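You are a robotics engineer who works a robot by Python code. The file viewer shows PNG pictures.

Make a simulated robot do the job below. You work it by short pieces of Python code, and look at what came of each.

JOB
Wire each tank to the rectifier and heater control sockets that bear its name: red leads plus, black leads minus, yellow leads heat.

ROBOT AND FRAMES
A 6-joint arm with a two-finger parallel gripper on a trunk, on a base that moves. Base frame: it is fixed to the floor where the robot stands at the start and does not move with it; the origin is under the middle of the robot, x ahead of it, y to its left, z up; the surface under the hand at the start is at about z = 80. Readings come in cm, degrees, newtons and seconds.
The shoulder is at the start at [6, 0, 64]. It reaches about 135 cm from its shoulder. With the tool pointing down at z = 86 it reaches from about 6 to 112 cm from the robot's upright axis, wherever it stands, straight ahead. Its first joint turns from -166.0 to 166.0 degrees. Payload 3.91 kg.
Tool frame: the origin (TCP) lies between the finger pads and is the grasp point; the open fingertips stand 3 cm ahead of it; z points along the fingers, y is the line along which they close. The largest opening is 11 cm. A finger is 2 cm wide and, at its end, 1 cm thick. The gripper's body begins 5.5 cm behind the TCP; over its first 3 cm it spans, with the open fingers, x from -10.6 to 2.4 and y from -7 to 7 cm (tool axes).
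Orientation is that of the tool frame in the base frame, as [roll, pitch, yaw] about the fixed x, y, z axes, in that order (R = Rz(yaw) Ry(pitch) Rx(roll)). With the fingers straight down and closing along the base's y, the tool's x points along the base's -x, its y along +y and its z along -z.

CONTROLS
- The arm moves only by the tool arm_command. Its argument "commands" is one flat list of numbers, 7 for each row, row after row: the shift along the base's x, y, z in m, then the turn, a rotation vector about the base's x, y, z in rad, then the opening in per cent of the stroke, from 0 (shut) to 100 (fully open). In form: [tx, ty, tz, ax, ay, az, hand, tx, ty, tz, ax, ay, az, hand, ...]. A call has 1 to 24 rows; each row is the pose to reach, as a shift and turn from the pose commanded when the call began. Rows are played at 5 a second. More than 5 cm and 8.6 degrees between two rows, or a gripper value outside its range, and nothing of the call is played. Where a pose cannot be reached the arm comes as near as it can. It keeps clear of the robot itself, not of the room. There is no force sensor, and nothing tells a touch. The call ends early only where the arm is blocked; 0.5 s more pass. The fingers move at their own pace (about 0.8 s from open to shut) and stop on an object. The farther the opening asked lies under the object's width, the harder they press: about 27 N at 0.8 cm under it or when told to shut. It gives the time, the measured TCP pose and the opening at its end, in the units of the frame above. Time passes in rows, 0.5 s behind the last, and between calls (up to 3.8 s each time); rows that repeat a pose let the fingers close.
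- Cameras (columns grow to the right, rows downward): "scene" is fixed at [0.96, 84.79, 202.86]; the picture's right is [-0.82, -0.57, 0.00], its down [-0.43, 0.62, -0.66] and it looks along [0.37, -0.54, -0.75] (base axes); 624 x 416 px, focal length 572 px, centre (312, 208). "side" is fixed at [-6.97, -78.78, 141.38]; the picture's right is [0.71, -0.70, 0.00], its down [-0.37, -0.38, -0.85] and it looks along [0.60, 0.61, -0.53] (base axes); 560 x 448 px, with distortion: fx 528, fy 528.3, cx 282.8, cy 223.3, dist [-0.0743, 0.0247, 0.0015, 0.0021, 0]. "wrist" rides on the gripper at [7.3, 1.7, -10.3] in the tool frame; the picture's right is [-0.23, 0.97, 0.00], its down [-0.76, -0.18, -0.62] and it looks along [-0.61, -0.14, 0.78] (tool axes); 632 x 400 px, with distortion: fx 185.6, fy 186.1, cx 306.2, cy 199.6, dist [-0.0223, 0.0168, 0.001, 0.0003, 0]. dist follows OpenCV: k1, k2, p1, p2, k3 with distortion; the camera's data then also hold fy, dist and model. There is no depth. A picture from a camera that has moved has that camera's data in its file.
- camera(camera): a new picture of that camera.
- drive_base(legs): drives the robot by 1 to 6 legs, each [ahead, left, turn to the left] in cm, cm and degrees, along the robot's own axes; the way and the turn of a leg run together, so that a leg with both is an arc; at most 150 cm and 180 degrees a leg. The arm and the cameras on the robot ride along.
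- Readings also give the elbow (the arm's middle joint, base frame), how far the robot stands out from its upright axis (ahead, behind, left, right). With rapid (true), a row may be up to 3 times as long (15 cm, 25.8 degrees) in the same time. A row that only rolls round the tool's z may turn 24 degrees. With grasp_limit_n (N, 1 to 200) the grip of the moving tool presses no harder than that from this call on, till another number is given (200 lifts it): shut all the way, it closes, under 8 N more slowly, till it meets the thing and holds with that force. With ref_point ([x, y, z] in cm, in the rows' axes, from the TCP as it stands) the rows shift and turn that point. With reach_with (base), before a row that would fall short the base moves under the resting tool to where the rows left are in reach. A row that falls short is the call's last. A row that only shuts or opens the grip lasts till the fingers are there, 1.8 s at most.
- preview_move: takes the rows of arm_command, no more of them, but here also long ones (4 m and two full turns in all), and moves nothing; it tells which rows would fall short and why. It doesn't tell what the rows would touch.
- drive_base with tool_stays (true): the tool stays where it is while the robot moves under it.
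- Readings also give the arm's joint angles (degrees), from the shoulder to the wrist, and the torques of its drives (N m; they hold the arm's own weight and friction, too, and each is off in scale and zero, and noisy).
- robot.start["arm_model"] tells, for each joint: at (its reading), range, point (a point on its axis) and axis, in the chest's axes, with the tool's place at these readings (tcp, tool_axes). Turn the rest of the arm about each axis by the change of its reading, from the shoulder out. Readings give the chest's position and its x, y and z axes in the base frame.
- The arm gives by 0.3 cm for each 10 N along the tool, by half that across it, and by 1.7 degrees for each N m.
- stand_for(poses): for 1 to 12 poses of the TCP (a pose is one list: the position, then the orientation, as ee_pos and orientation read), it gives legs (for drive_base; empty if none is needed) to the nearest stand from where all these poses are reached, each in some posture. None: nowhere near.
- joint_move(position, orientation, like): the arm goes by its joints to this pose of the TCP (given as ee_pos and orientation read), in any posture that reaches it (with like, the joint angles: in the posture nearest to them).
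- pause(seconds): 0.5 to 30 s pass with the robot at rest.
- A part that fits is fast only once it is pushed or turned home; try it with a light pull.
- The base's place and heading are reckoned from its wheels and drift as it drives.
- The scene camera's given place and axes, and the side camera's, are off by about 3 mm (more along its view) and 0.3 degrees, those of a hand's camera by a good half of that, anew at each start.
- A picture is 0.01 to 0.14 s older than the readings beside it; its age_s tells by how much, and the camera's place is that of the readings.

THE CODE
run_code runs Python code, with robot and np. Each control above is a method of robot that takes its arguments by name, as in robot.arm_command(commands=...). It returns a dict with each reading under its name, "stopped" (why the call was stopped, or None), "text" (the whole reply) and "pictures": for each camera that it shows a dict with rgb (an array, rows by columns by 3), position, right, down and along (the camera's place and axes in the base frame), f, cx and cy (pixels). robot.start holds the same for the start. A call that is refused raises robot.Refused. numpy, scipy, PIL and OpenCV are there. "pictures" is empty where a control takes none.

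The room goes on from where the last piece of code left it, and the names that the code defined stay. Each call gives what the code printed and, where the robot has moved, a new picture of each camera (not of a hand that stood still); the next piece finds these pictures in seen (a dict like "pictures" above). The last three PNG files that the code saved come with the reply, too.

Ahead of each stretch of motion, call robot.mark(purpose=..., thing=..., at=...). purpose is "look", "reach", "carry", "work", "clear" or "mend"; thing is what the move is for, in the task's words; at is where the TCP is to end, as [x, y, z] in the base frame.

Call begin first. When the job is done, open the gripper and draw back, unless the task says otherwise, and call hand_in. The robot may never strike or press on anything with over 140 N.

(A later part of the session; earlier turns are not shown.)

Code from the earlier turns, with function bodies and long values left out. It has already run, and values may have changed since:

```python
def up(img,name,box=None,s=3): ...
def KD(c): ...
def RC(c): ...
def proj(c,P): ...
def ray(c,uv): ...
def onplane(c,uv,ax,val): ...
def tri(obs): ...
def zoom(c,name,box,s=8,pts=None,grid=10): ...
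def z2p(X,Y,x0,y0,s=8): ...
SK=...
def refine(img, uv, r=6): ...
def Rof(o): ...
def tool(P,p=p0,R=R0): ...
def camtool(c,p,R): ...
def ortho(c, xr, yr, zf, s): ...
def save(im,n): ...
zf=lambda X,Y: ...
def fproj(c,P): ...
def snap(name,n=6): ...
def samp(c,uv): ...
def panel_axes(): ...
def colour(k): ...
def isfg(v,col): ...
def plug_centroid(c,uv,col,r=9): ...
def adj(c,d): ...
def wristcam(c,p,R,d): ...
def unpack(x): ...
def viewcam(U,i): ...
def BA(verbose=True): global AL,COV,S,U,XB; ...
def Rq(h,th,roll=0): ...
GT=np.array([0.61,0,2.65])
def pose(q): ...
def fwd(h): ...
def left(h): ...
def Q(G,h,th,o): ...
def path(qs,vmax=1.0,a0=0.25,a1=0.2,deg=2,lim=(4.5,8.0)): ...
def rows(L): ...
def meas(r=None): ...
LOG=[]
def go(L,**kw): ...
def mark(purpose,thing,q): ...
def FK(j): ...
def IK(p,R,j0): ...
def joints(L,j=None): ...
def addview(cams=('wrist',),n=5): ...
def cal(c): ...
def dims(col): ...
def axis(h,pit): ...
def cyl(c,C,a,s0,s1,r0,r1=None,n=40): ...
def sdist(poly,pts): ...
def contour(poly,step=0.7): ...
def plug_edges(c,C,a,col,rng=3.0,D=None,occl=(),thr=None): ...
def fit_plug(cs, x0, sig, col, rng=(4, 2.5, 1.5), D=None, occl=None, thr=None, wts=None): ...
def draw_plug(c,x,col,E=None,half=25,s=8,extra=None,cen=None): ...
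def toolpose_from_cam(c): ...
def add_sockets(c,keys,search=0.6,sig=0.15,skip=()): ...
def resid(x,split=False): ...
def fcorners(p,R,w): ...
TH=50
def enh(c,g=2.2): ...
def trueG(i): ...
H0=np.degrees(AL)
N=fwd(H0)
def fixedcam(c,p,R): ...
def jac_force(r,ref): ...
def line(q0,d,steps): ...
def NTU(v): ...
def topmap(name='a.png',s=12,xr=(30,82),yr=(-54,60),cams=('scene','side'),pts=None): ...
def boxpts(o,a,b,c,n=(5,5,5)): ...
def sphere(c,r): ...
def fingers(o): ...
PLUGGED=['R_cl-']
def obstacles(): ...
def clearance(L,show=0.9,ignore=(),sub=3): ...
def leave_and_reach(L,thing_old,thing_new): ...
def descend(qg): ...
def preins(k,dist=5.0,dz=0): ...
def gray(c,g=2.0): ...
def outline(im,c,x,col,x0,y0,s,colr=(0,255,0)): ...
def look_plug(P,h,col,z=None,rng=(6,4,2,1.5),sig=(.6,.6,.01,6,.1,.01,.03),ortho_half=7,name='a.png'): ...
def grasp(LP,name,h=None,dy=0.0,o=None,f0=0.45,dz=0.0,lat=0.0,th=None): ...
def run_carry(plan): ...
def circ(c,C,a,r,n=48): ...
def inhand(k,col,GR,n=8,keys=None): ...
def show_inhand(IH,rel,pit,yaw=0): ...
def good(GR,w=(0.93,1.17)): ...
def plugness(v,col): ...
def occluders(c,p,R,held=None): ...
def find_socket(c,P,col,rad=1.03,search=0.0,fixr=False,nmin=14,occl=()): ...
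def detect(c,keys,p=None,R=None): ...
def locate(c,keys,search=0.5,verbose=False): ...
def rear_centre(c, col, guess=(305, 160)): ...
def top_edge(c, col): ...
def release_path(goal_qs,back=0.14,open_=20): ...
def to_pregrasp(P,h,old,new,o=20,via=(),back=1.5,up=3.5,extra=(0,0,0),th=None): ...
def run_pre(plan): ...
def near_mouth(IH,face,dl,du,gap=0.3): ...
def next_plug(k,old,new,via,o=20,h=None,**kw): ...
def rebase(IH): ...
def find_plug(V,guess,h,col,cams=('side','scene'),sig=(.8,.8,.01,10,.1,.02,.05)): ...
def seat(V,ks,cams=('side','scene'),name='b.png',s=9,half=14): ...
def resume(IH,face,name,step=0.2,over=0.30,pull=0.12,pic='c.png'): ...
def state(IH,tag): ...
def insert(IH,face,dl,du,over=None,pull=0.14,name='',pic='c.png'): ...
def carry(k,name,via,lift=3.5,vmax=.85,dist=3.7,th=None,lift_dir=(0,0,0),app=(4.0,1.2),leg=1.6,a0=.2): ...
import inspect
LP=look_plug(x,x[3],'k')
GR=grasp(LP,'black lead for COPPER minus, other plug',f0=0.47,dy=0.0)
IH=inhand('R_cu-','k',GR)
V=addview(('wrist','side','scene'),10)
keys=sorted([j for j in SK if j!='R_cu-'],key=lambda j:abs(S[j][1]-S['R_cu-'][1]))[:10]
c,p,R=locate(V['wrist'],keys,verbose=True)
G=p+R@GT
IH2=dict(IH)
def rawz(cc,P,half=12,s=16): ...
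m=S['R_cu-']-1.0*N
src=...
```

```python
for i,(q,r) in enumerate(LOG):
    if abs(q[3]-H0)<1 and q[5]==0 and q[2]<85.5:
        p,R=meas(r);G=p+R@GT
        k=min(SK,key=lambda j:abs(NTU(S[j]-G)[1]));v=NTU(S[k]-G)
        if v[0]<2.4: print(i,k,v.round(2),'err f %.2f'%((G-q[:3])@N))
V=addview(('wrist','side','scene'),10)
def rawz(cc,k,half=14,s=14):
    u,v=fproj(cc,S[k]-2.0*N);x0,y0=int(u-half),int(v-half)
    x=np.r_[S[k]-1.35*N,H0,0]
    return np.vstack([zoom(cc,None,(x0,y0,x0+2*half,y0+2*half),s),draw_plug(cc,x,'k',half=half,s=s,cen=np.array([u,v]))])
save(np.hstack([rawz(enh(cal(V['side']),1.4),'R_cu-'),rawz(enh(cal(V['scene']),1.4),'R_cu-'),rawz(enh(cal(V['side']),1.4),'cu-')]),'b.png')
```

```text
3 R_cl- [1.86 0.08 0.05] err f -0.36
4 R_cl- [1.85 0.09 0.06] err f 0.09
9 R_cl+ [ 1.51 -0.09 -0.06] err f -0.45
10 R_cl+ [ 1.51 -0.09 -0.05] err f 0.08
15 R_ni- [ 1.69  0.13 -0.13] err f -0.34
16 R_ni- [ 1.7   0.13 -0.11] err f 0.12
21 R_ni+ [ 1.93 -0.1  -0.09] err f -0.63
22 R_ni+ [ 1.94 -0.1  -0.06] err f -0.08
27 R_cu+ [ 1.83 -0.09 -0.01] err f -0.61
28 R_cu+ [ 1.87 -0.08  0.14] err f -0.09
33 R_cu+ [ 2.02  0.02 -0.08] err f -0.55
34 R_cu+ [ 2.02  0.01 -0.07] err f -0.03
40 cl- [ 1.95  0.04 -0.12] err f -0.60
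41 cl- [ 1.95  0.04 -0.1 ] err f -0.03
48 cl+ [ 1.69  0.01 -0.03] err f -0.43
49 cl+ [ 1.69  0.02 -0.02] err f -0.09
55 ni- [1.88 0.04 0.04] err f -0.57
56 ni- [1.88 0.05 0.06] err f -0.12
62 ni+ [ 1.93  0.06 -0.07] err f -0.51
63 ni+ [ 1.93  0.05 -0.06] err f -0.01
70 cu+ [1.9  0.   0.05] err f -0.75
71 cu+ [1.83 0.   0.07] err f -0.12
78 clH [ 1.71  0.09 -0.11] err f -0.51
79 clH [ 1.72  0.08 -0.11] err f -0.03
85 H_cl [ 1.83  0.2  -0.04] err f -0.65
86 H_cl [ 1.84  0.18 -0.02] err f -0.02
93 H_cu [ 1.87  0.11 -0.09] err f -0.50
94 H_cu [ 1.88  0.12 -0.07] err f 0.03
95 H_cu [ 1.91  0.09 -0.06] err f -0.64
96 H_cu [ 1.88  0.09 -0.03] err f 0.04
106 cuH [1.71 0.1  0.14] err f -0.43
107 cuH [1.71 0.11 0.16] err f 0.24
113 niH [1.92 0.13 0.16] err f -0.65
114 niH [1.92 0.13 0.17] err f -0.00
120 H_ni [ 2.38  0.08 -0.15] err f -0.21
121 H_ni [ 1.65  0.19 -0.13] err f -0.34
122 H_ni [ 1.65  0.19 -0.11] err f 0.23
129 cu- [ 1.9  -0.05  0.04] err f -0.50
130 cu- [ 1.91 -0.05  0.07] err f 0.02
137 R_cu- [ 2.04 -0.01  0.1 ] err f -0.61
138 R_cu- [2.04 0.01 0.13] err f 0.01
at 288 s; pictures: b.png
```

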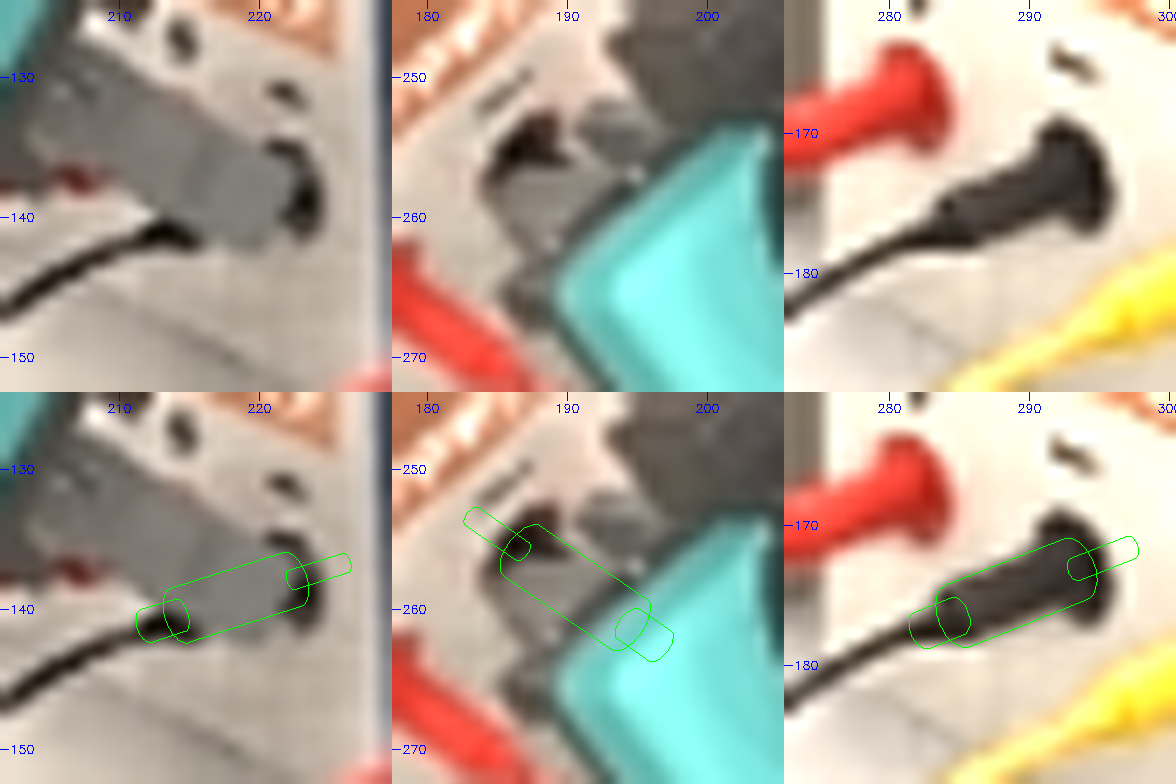

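```python
L=release_path([Q([65,30.5,94],H0,TH,30),Q([57,30.5,101],H0,TH,100)])
clearance(L,show=1.2)
for q in L: print(q.round(1))
mark('clear','black plug in rectifier COPPER minus',L[-1])
go(L[:1]);go(L[1:])
V=addview(('side','scene','wrist'),12)
ks=sorted(SK,key=lambda j:-S[j][1]);print(ks,len(PLUGGED))
seat(V,ks[:6],name='b.png',s=8,half=13);seat(V,ks[6:12],name='c.png',s=8,half=13);seat(V,ks[12:],name='d.png',s=8,half=13)
```

```text
clear {('brown', 'rect'): (0.74, 0), ('fing', 'rect'): (0.82, 0), ('fing', 'plugR_cu+'): (0.53, 0), ('fing', 'plugR_cu-'): (-0.03, 0)}
[74.2 30.1 84.2 -3.  50.  20. ]
[73.3 30.2 85.2 -3.  50.  20.2]
[71.7 30.2 87.1 -3.  50.  21.2]
[69.1 30.3 89.8 -3.  50.  24.2]
[66.2 30.4 92.7 -3.  50.  33. ]
[63.6 30.5 95.1 -3.  50.  48.2]
[61.4 30.5 97.1 -3.  50.  63.8]
[59.6 30.5 98.7 -3.  50.  77.6]
[58.3 30.5 99.8 -3.  50.  88.6]
[ 57.4  30.5 100.6  -3.   50.   96.1]
[ 57.   30.5 101.   -3.   50.  100. ]
t 289.1 n 1 stop None G [74.06 30.03 84.48] err(f,l,u) [-0.11 -0.09  0.25] rot [-0.13  0.01  0.3 ] w 2.24 tq [0.01, -24.51, 1.04, -19.39, -0.64, -0.3, 0.04]
t 291.8 n 10 stop None G [ 56.88  30.26 101.27] err(f,l,u) [-0.11 -0.24  0.27] rot [ 0.06 -0.1   0.13] w 10.99 tq [0.26, -10.83, 1.06, -20.56, -0.87, -0.69, -0.15]
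['R_cl+', 'R_cl-', 'R_ni+', 'R_ni-', 'R_cu+', 'R_cu-', 'cl+', 'cl-', 'clH', 'cu+', 'cu-', 'cuH', 'ni+', 'ni-', 'niH', 'H_cu', 'H_cl', 'H_ni'] 18
at 292 s; pictures: scene, wrist, side, b.png, c.png, d.png
```

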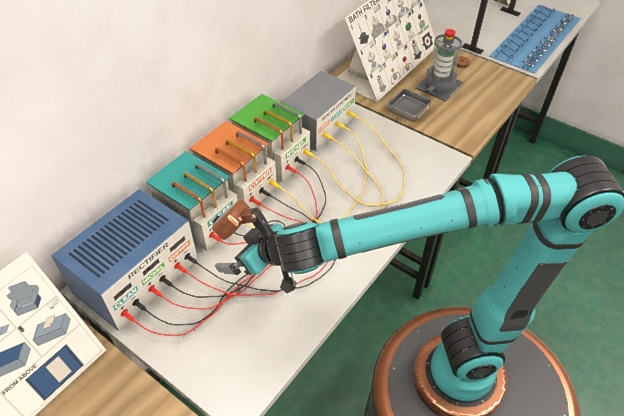

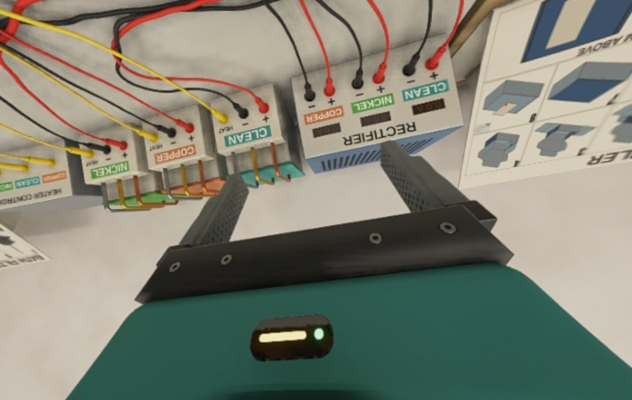

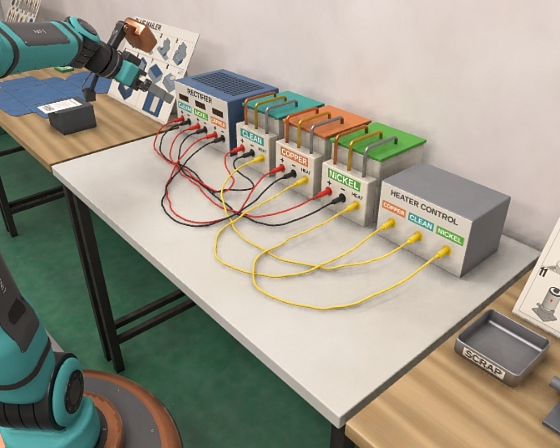

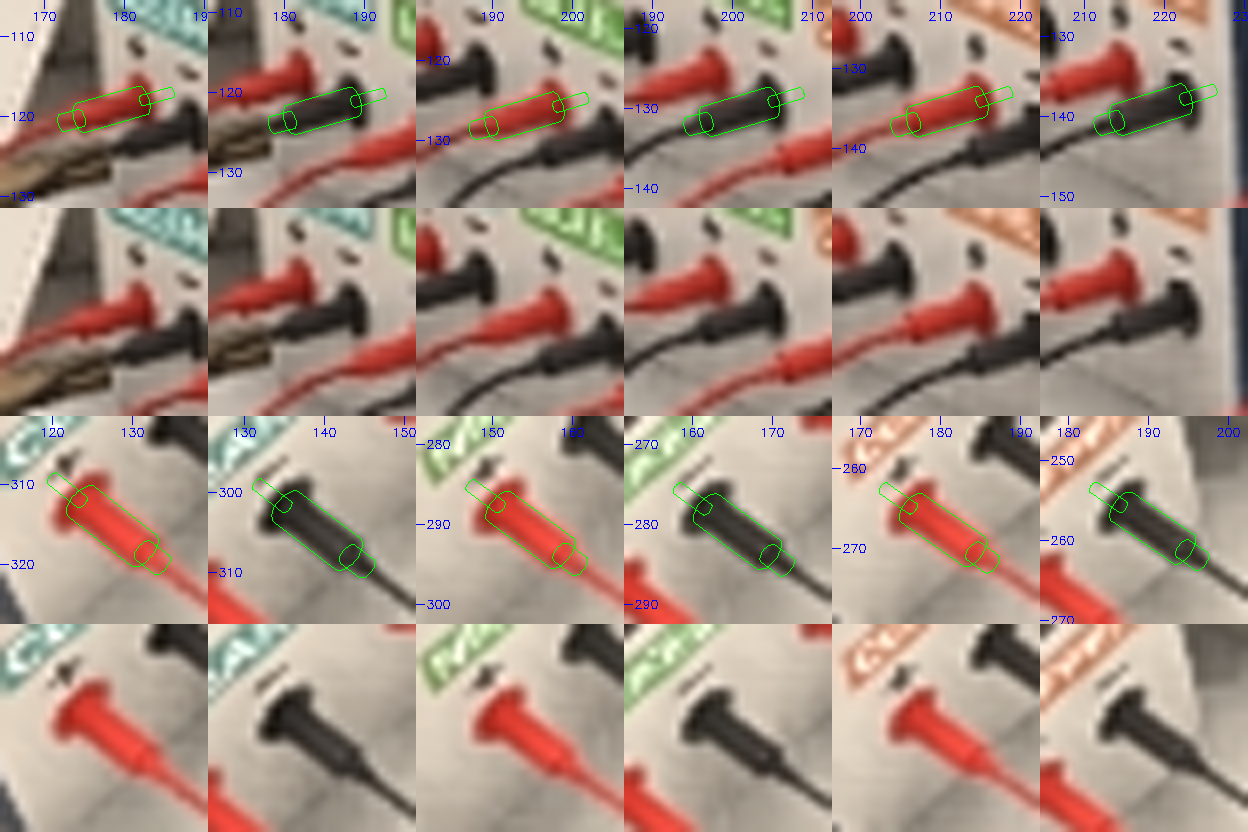

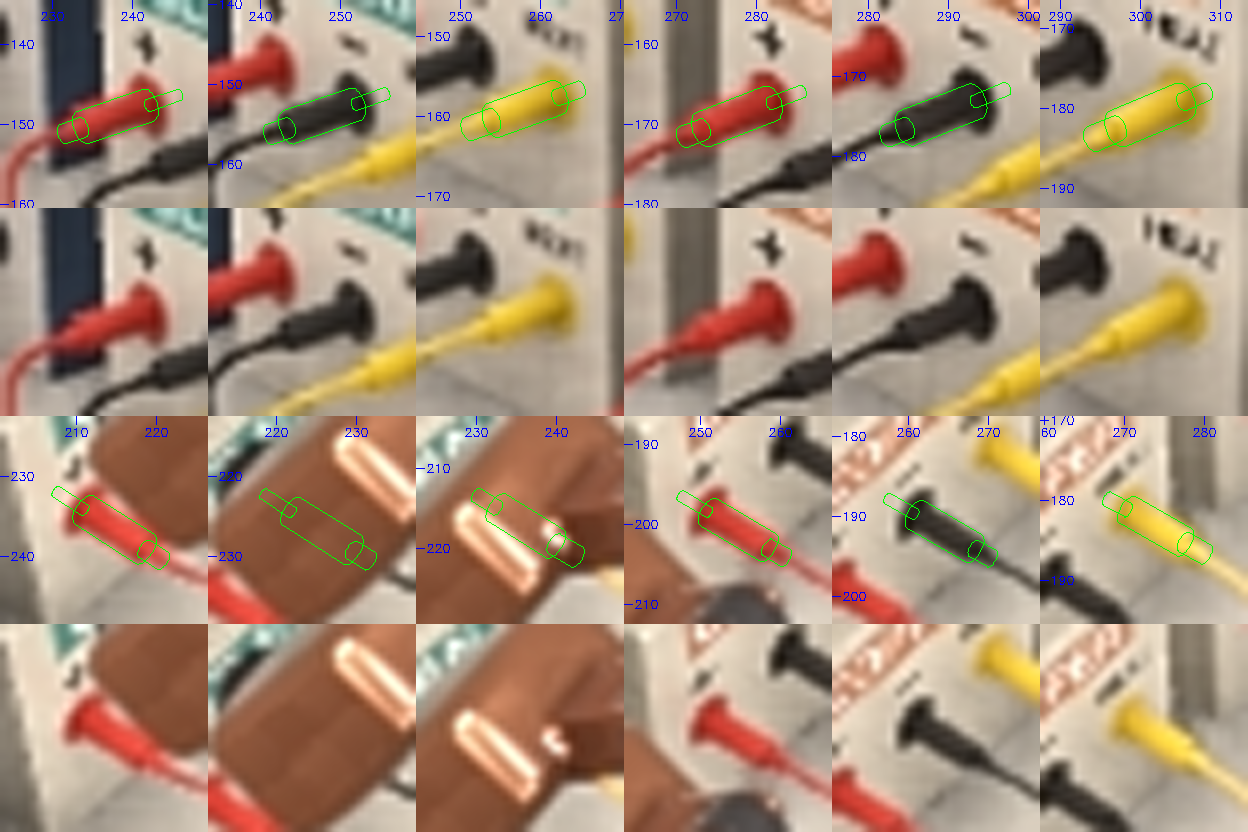

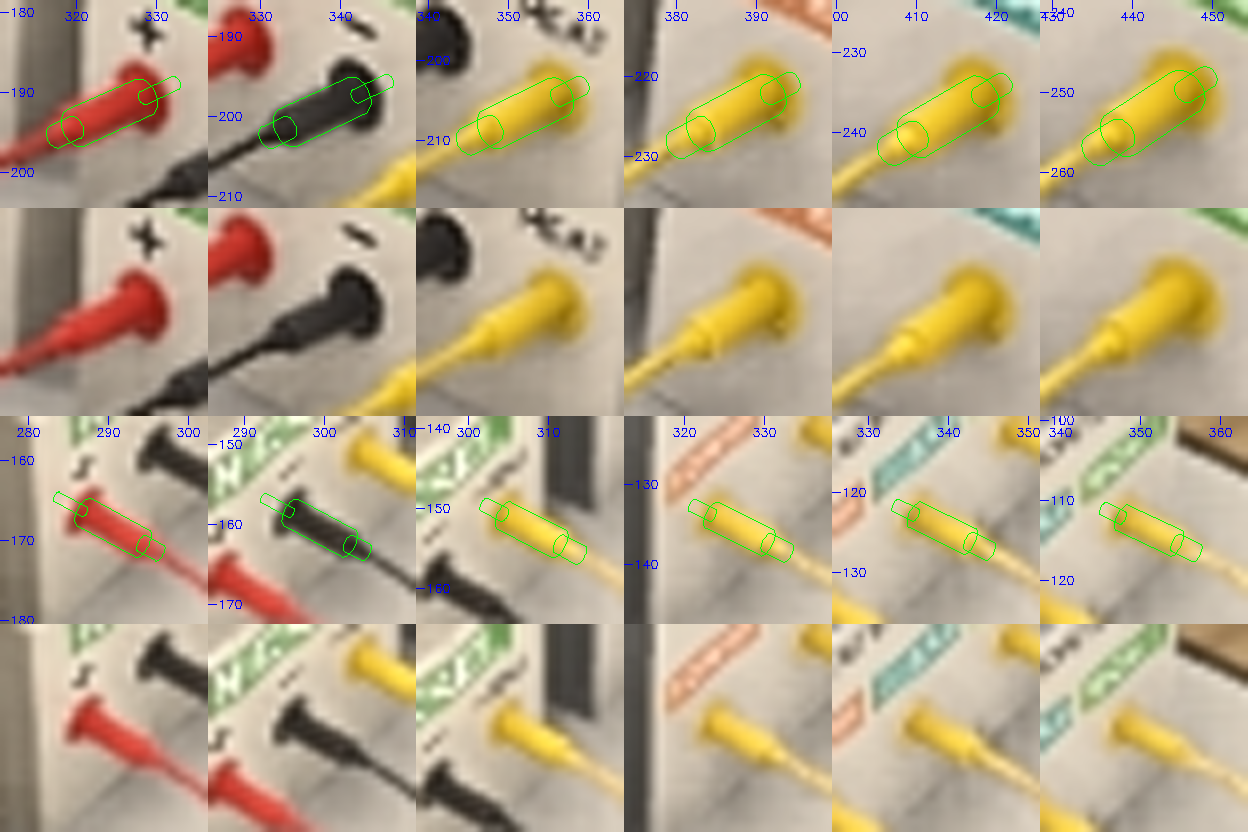

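```python
from scipy.ndimage import map_coordinates
def profile(c,k):
    a=np.arange(0.8,5.2,0.04);b=np.arange(-0.9,0.91,0.05)
    pos=np.array(c['position']);d=S[k]-2*N-pos;d/=np.linalg.norm(d);w=np.cross(d,N);w/=np.linalg.norm(w)
    P=S[k][None,None]-a[:,None,None]*N+b[None,:,None]*w
    uv=fproj(c,P.reshape(-1,3));im=np.asarray(c['rgb'],float)
    I=np.stack([map_coordinates(im[...,j],[uv[:,1],uv[:,0]],order=3) for j in range(3)],-1).reshape(len(a),len(b),3)
    col=colour(k)
    f={'k':-I.sum(-1),'r':I[...,0]-I[...,1],'y':I[...,1]-I[...,2]}[col]
    bg=np.minimum(f[:,:2].mean(1),f[:,-2:].mean(1));fg=np.median(f[(a>1.2)&(a<2.2)][:,15:22])
    wd=(np.clip((f-bg[:,None])/(fg-bg[:,None]),0,1.1)).sum(1)*0.05
    hi=np.median(wd[(a>1.3)&(a<2.2)]);lo=np.median(wd[(a>4.3)])
    m=(a>2.0)&(a<4.3);e=2.0+np.clip((wd[m]-lo)/(hi-lo),0,1).sum()*0.04
    return e,hi,lo
for k in ks:
    print(k.ljust(6),colour(k),' '.join('%s end %.2f (w %.2f/%.2f)'%((n,)+profile(cal(V[n]),k)) for n in ('scene','side')))
topmap('t.png',s=10)
st=robot.start['pictures']
save(np.vstack([np.hstack([np.asarray(st[n]['rgb'])[:416,:560],np.clip(np.asarray(V[n]['rgb']),0,255).astype(np.uint8)[:416,:560]]) for n in ('scene','side')]),'e.png')
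from PIL import Image
im=Image.fromarray(np.clip(np.asarray(V['side']['rgb']),0,255).astype(np.uint8)).crop((140,70,480,320)).resize((1360,1000),Image.LANCZOS);im.save('f.png')
```

```text
R_cl+  r scene end 3.30 (w 1.02/0.33) side end 3.16 (w 1.05/0.48)
R_cl-  k scene end 3.36 (w 1.19/0.40) side end 2.41 (w 1.44/1.12)
R_ni+  r scene end 3.18 (w 1.02/0.35) side end 3.12 (w 1.05/0.37)
R_ni-  k scene end 3.24 (w 1.22/0.30) side end 2.96 (w 1.37/0.49)
R_cu+  r scene end 3.26 (w 1.04/0.32) side end 3.13 (w 1.10/0.42)
R_cu-  k scene end 3.21 (w 1.11/0.38) side end 2.88 (w 1.42/0.45)
cl+    r scene end 3.40 (w 1.14/0.30) side end 3.34 (w 1.10/0.44)
cl-    k scene end 2.49 (w 0.75/0.49) side end 3.08 (w 1.19/0.49)
clH    y scene end 4.22 (w 0.38/1.25) side end 3.04 (w 1.06/0.41)
cu+    r scene end 3.08 (w 1.02/0.35) side end 3.27 (w 1.07/0.44)
cu-    k scene end 3.18 (w 1.11/0.34) side end 3.13 (w 1.18/0.51)
cuH    y scene end 3.25 (w 1.07/0.30) side end 3.39 (w 1.02/0.37)
ni+    r scene end 3.31 (w 1.03/0.37) side end 3.38 (w 1.05/0.44)
ni-    k scene end 3.21 (w 1.11/0.31) side end 3.17 (w 1.25/0.43)
niH    y scene end 3.12 (w 1.02/0.25) side end 3.30 (w 1.07/0.40)
H_cu   y scene end 3.06 (w 1.03/0.32) side end 3.22 (w 1.04/0.39)
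H_cl   y scene end 3.21 (w 1.03/0.34) side end 3.31 (w 1.03/0.38)
H_ni   y scene end 3.13 (w 1.02/0.26) side end 3.26 (w 1.07/0.38)
at 292 s; pictures: t.png, e.png, f.png
```

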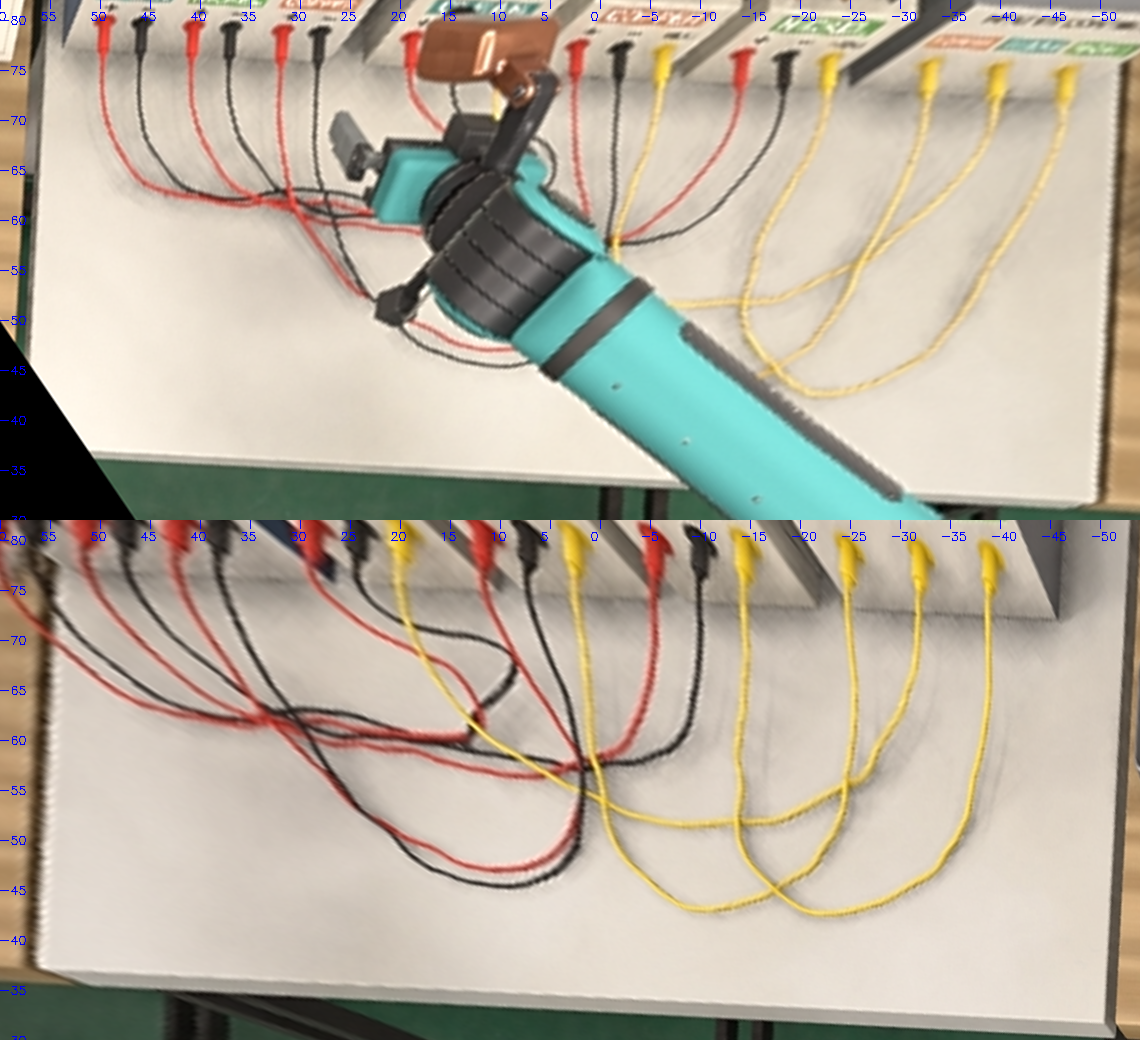

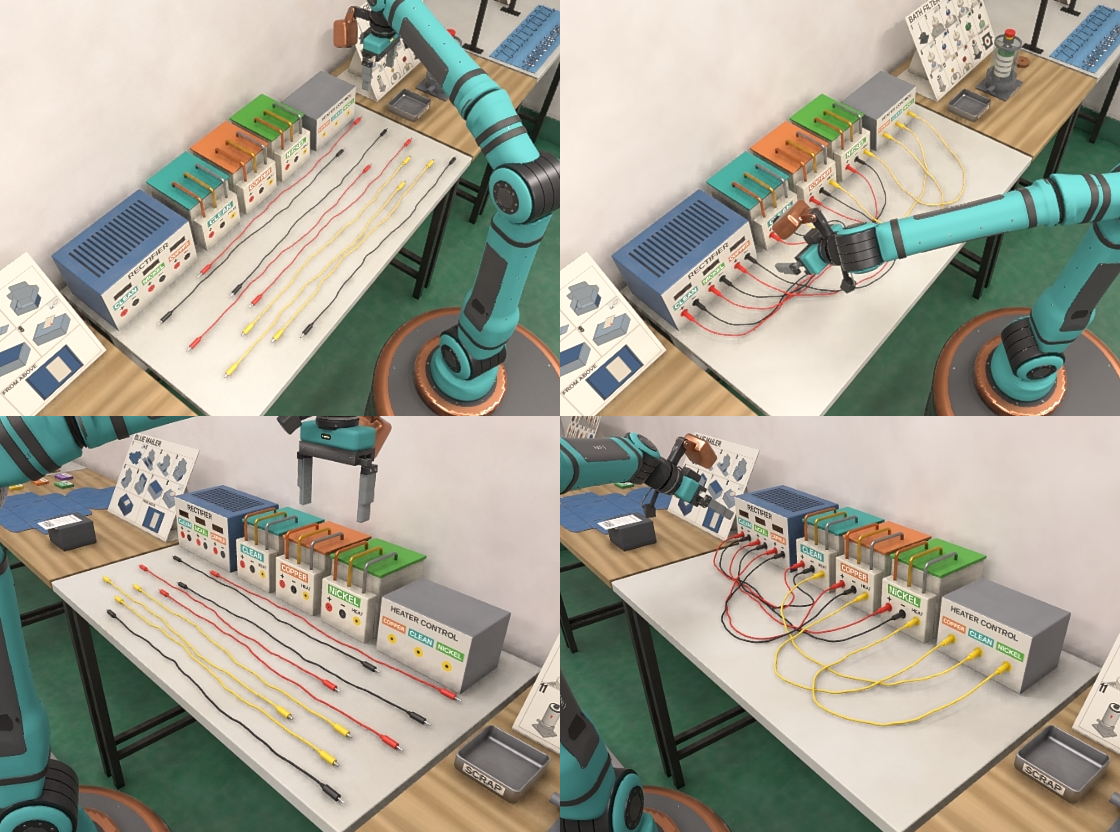

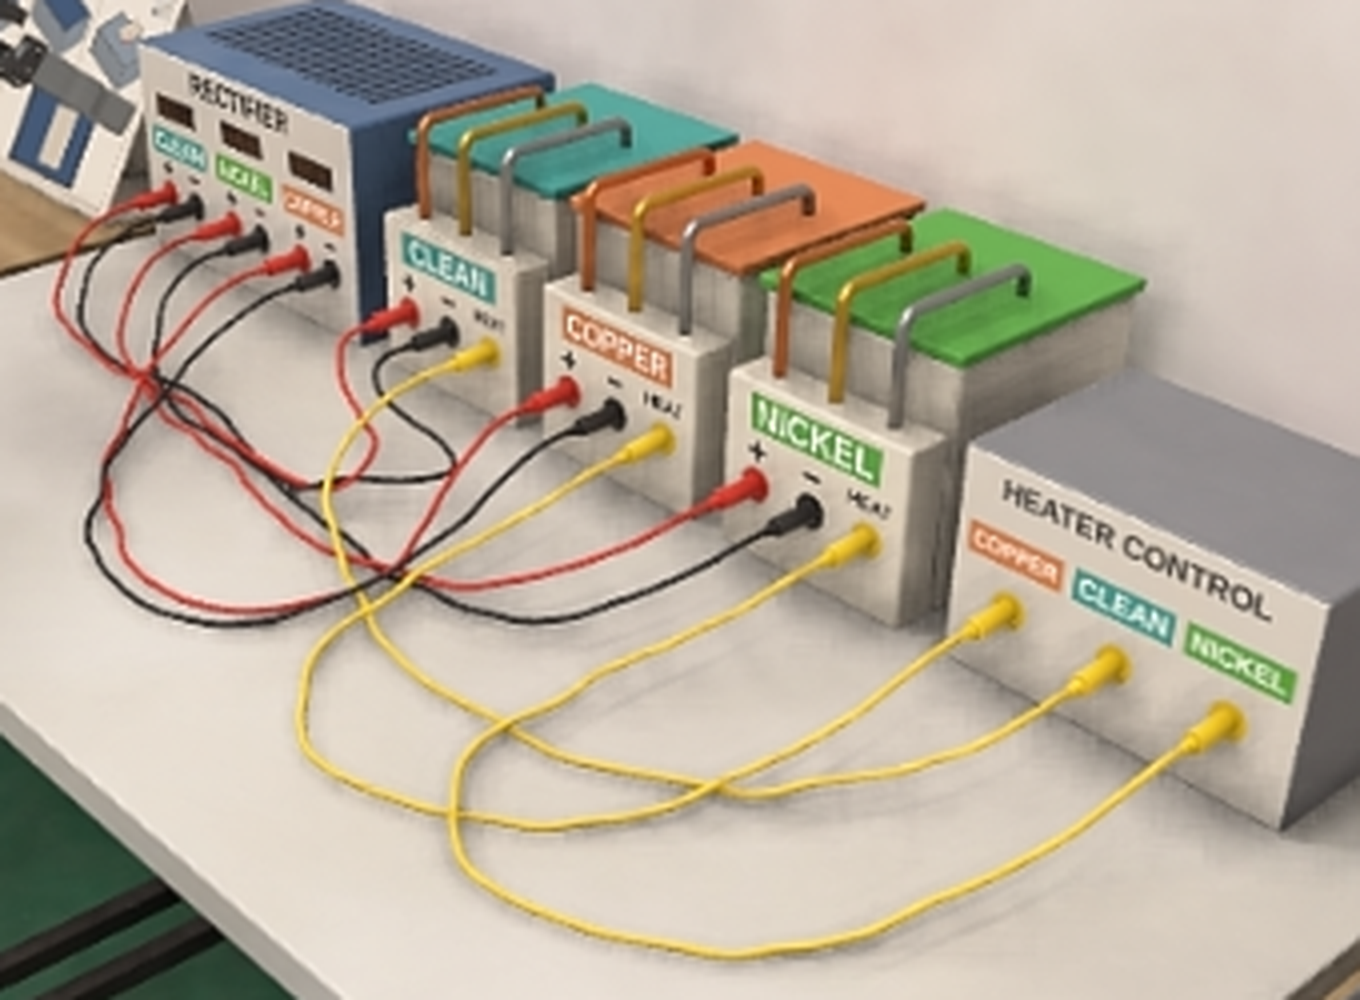

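```python
W=LP['V']
for k in ks:
    if k!='R_cu-': print(k.ljust(6),'scene end %.2f (w %.2f/%.2f)'%profile(cal(W['scene']),k))
seat(W,['R_cu+','cl+','cl-','clH','cu+','ni+'],cams=('scene',),name='b.png',s=8,half=13)
Image.fromarray(np.clip(np.asarray(W['scene']['rgb']),0,255).astype(np.uint8)).crop((110,150,350,350)).resize((1320,1100),Image.LANCZOS).save('f.png')
Image.fromarray(np.clip(np.asarray(V['wrist']['rgb']),0,255).astype(np.uint8)).crop((0,0,480,200)).rotate(180).resize((1440,600),Image.LANCZOS).save('g.png')
```

```text
R_cl+  scene end 3.27 (w 1.02/0.33)
R_cl-  scene end 3.33 (w 1.19/0.35)
R_ni+  scene end 3.22 (w 1.02/0.34)
R_ni-  scene end 3.23 (w 1.22/0.30)
R_cu+  scene end 3.23 (w 1.04/0.32)
cl+    scene end 3.28 (w 1.03/0.32)
cl-    scene end 3.12 (w 1.13/0.41)
clH    scene end 3.29 (w 1.01/0.28)
cu+    scene end 3.24 (w 1.02/0.35)
cu-    scene end 3.28 (w 1.09/0.32)
cuH    scene end 3.25 (w 1.08/0.33)
ni+    scene end 3.25 (w 1.02/0.38)
ni-    scene end 3.18 (w 1.10/0.32)
niH    scene end 3.11 (w 1.03/0.28)
H_cu   scene end 3.06 (w 1.02/0.35)
H_cl   scene end 3.24 (w 1.03/0.34)
H_ni   scene end 3.14 (w 1.03/0.27)
at 292 s; pictures: b.png, f.png, g.png
```

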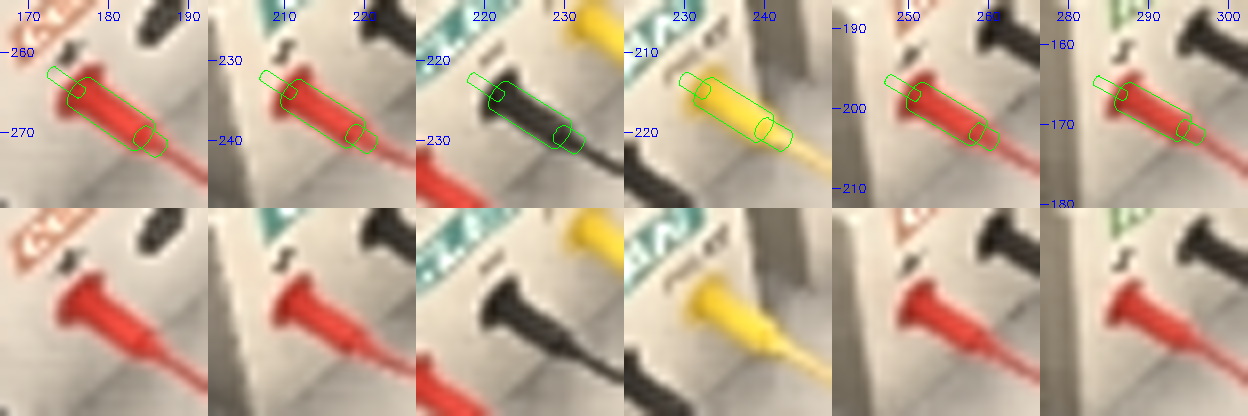

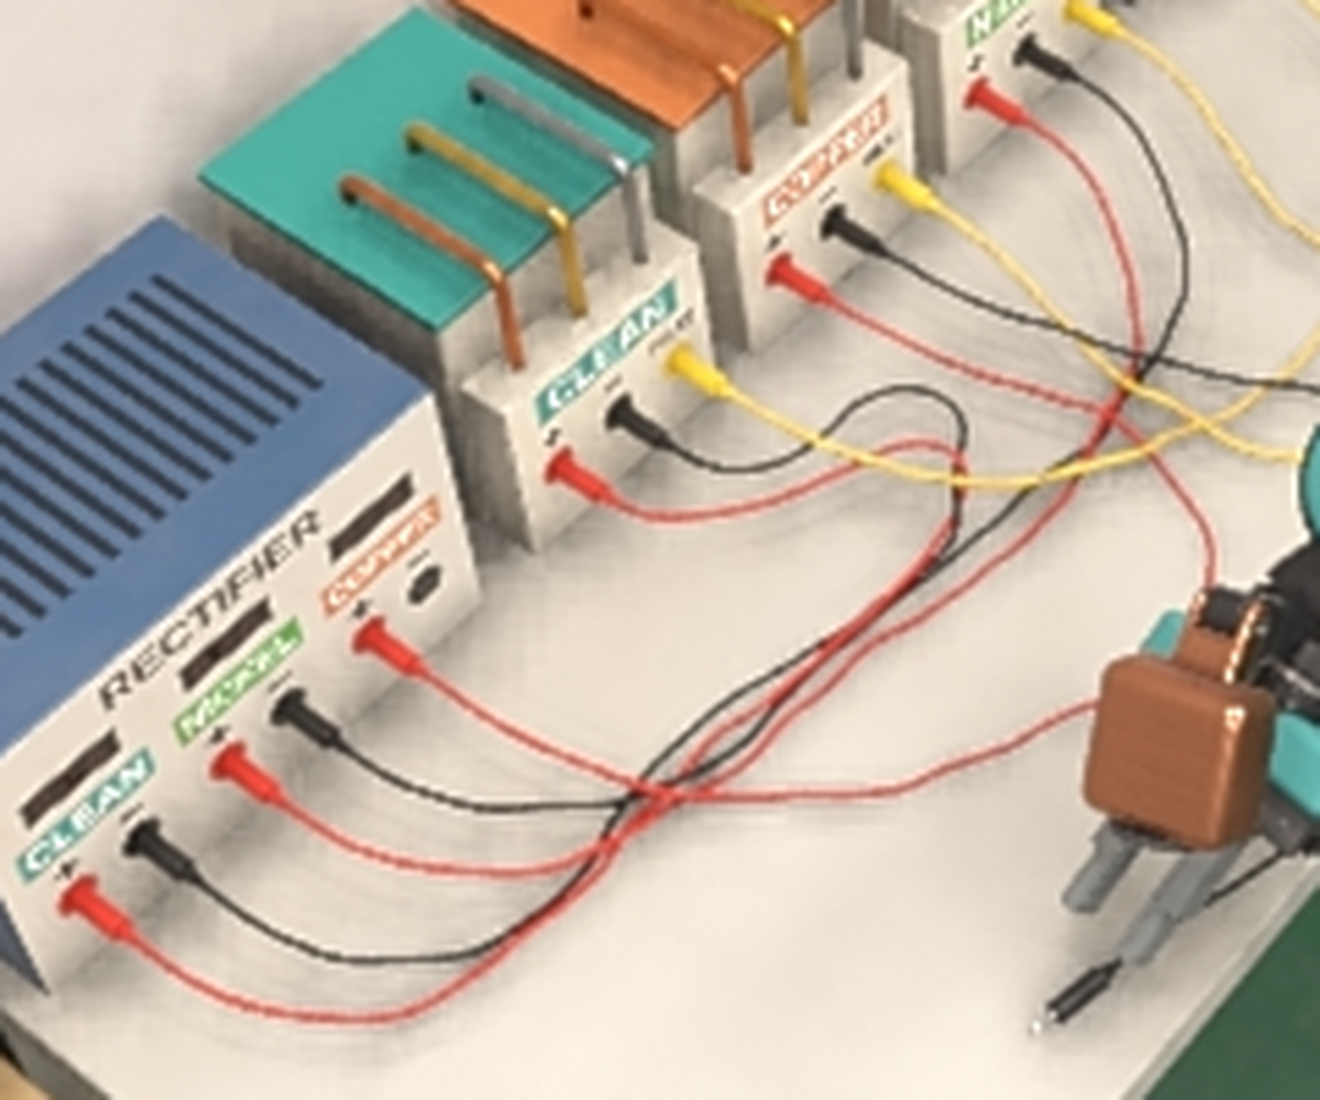

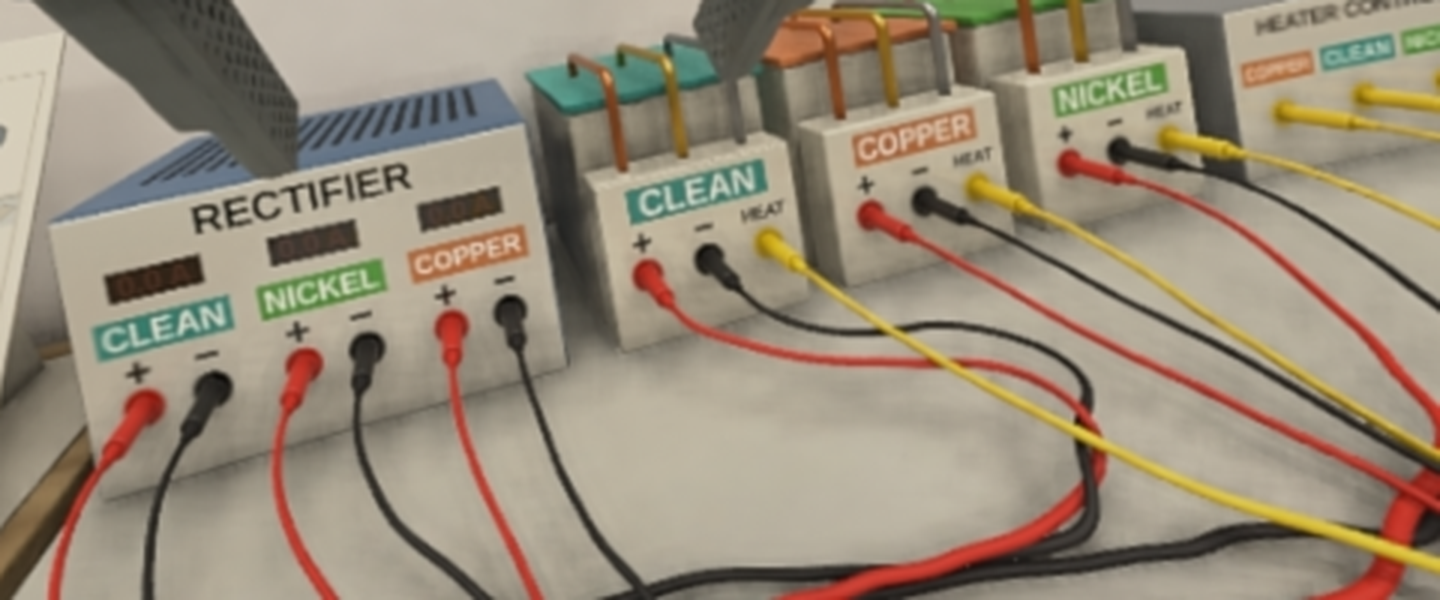

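Request:
hand_in()

```text
Handed in.
```

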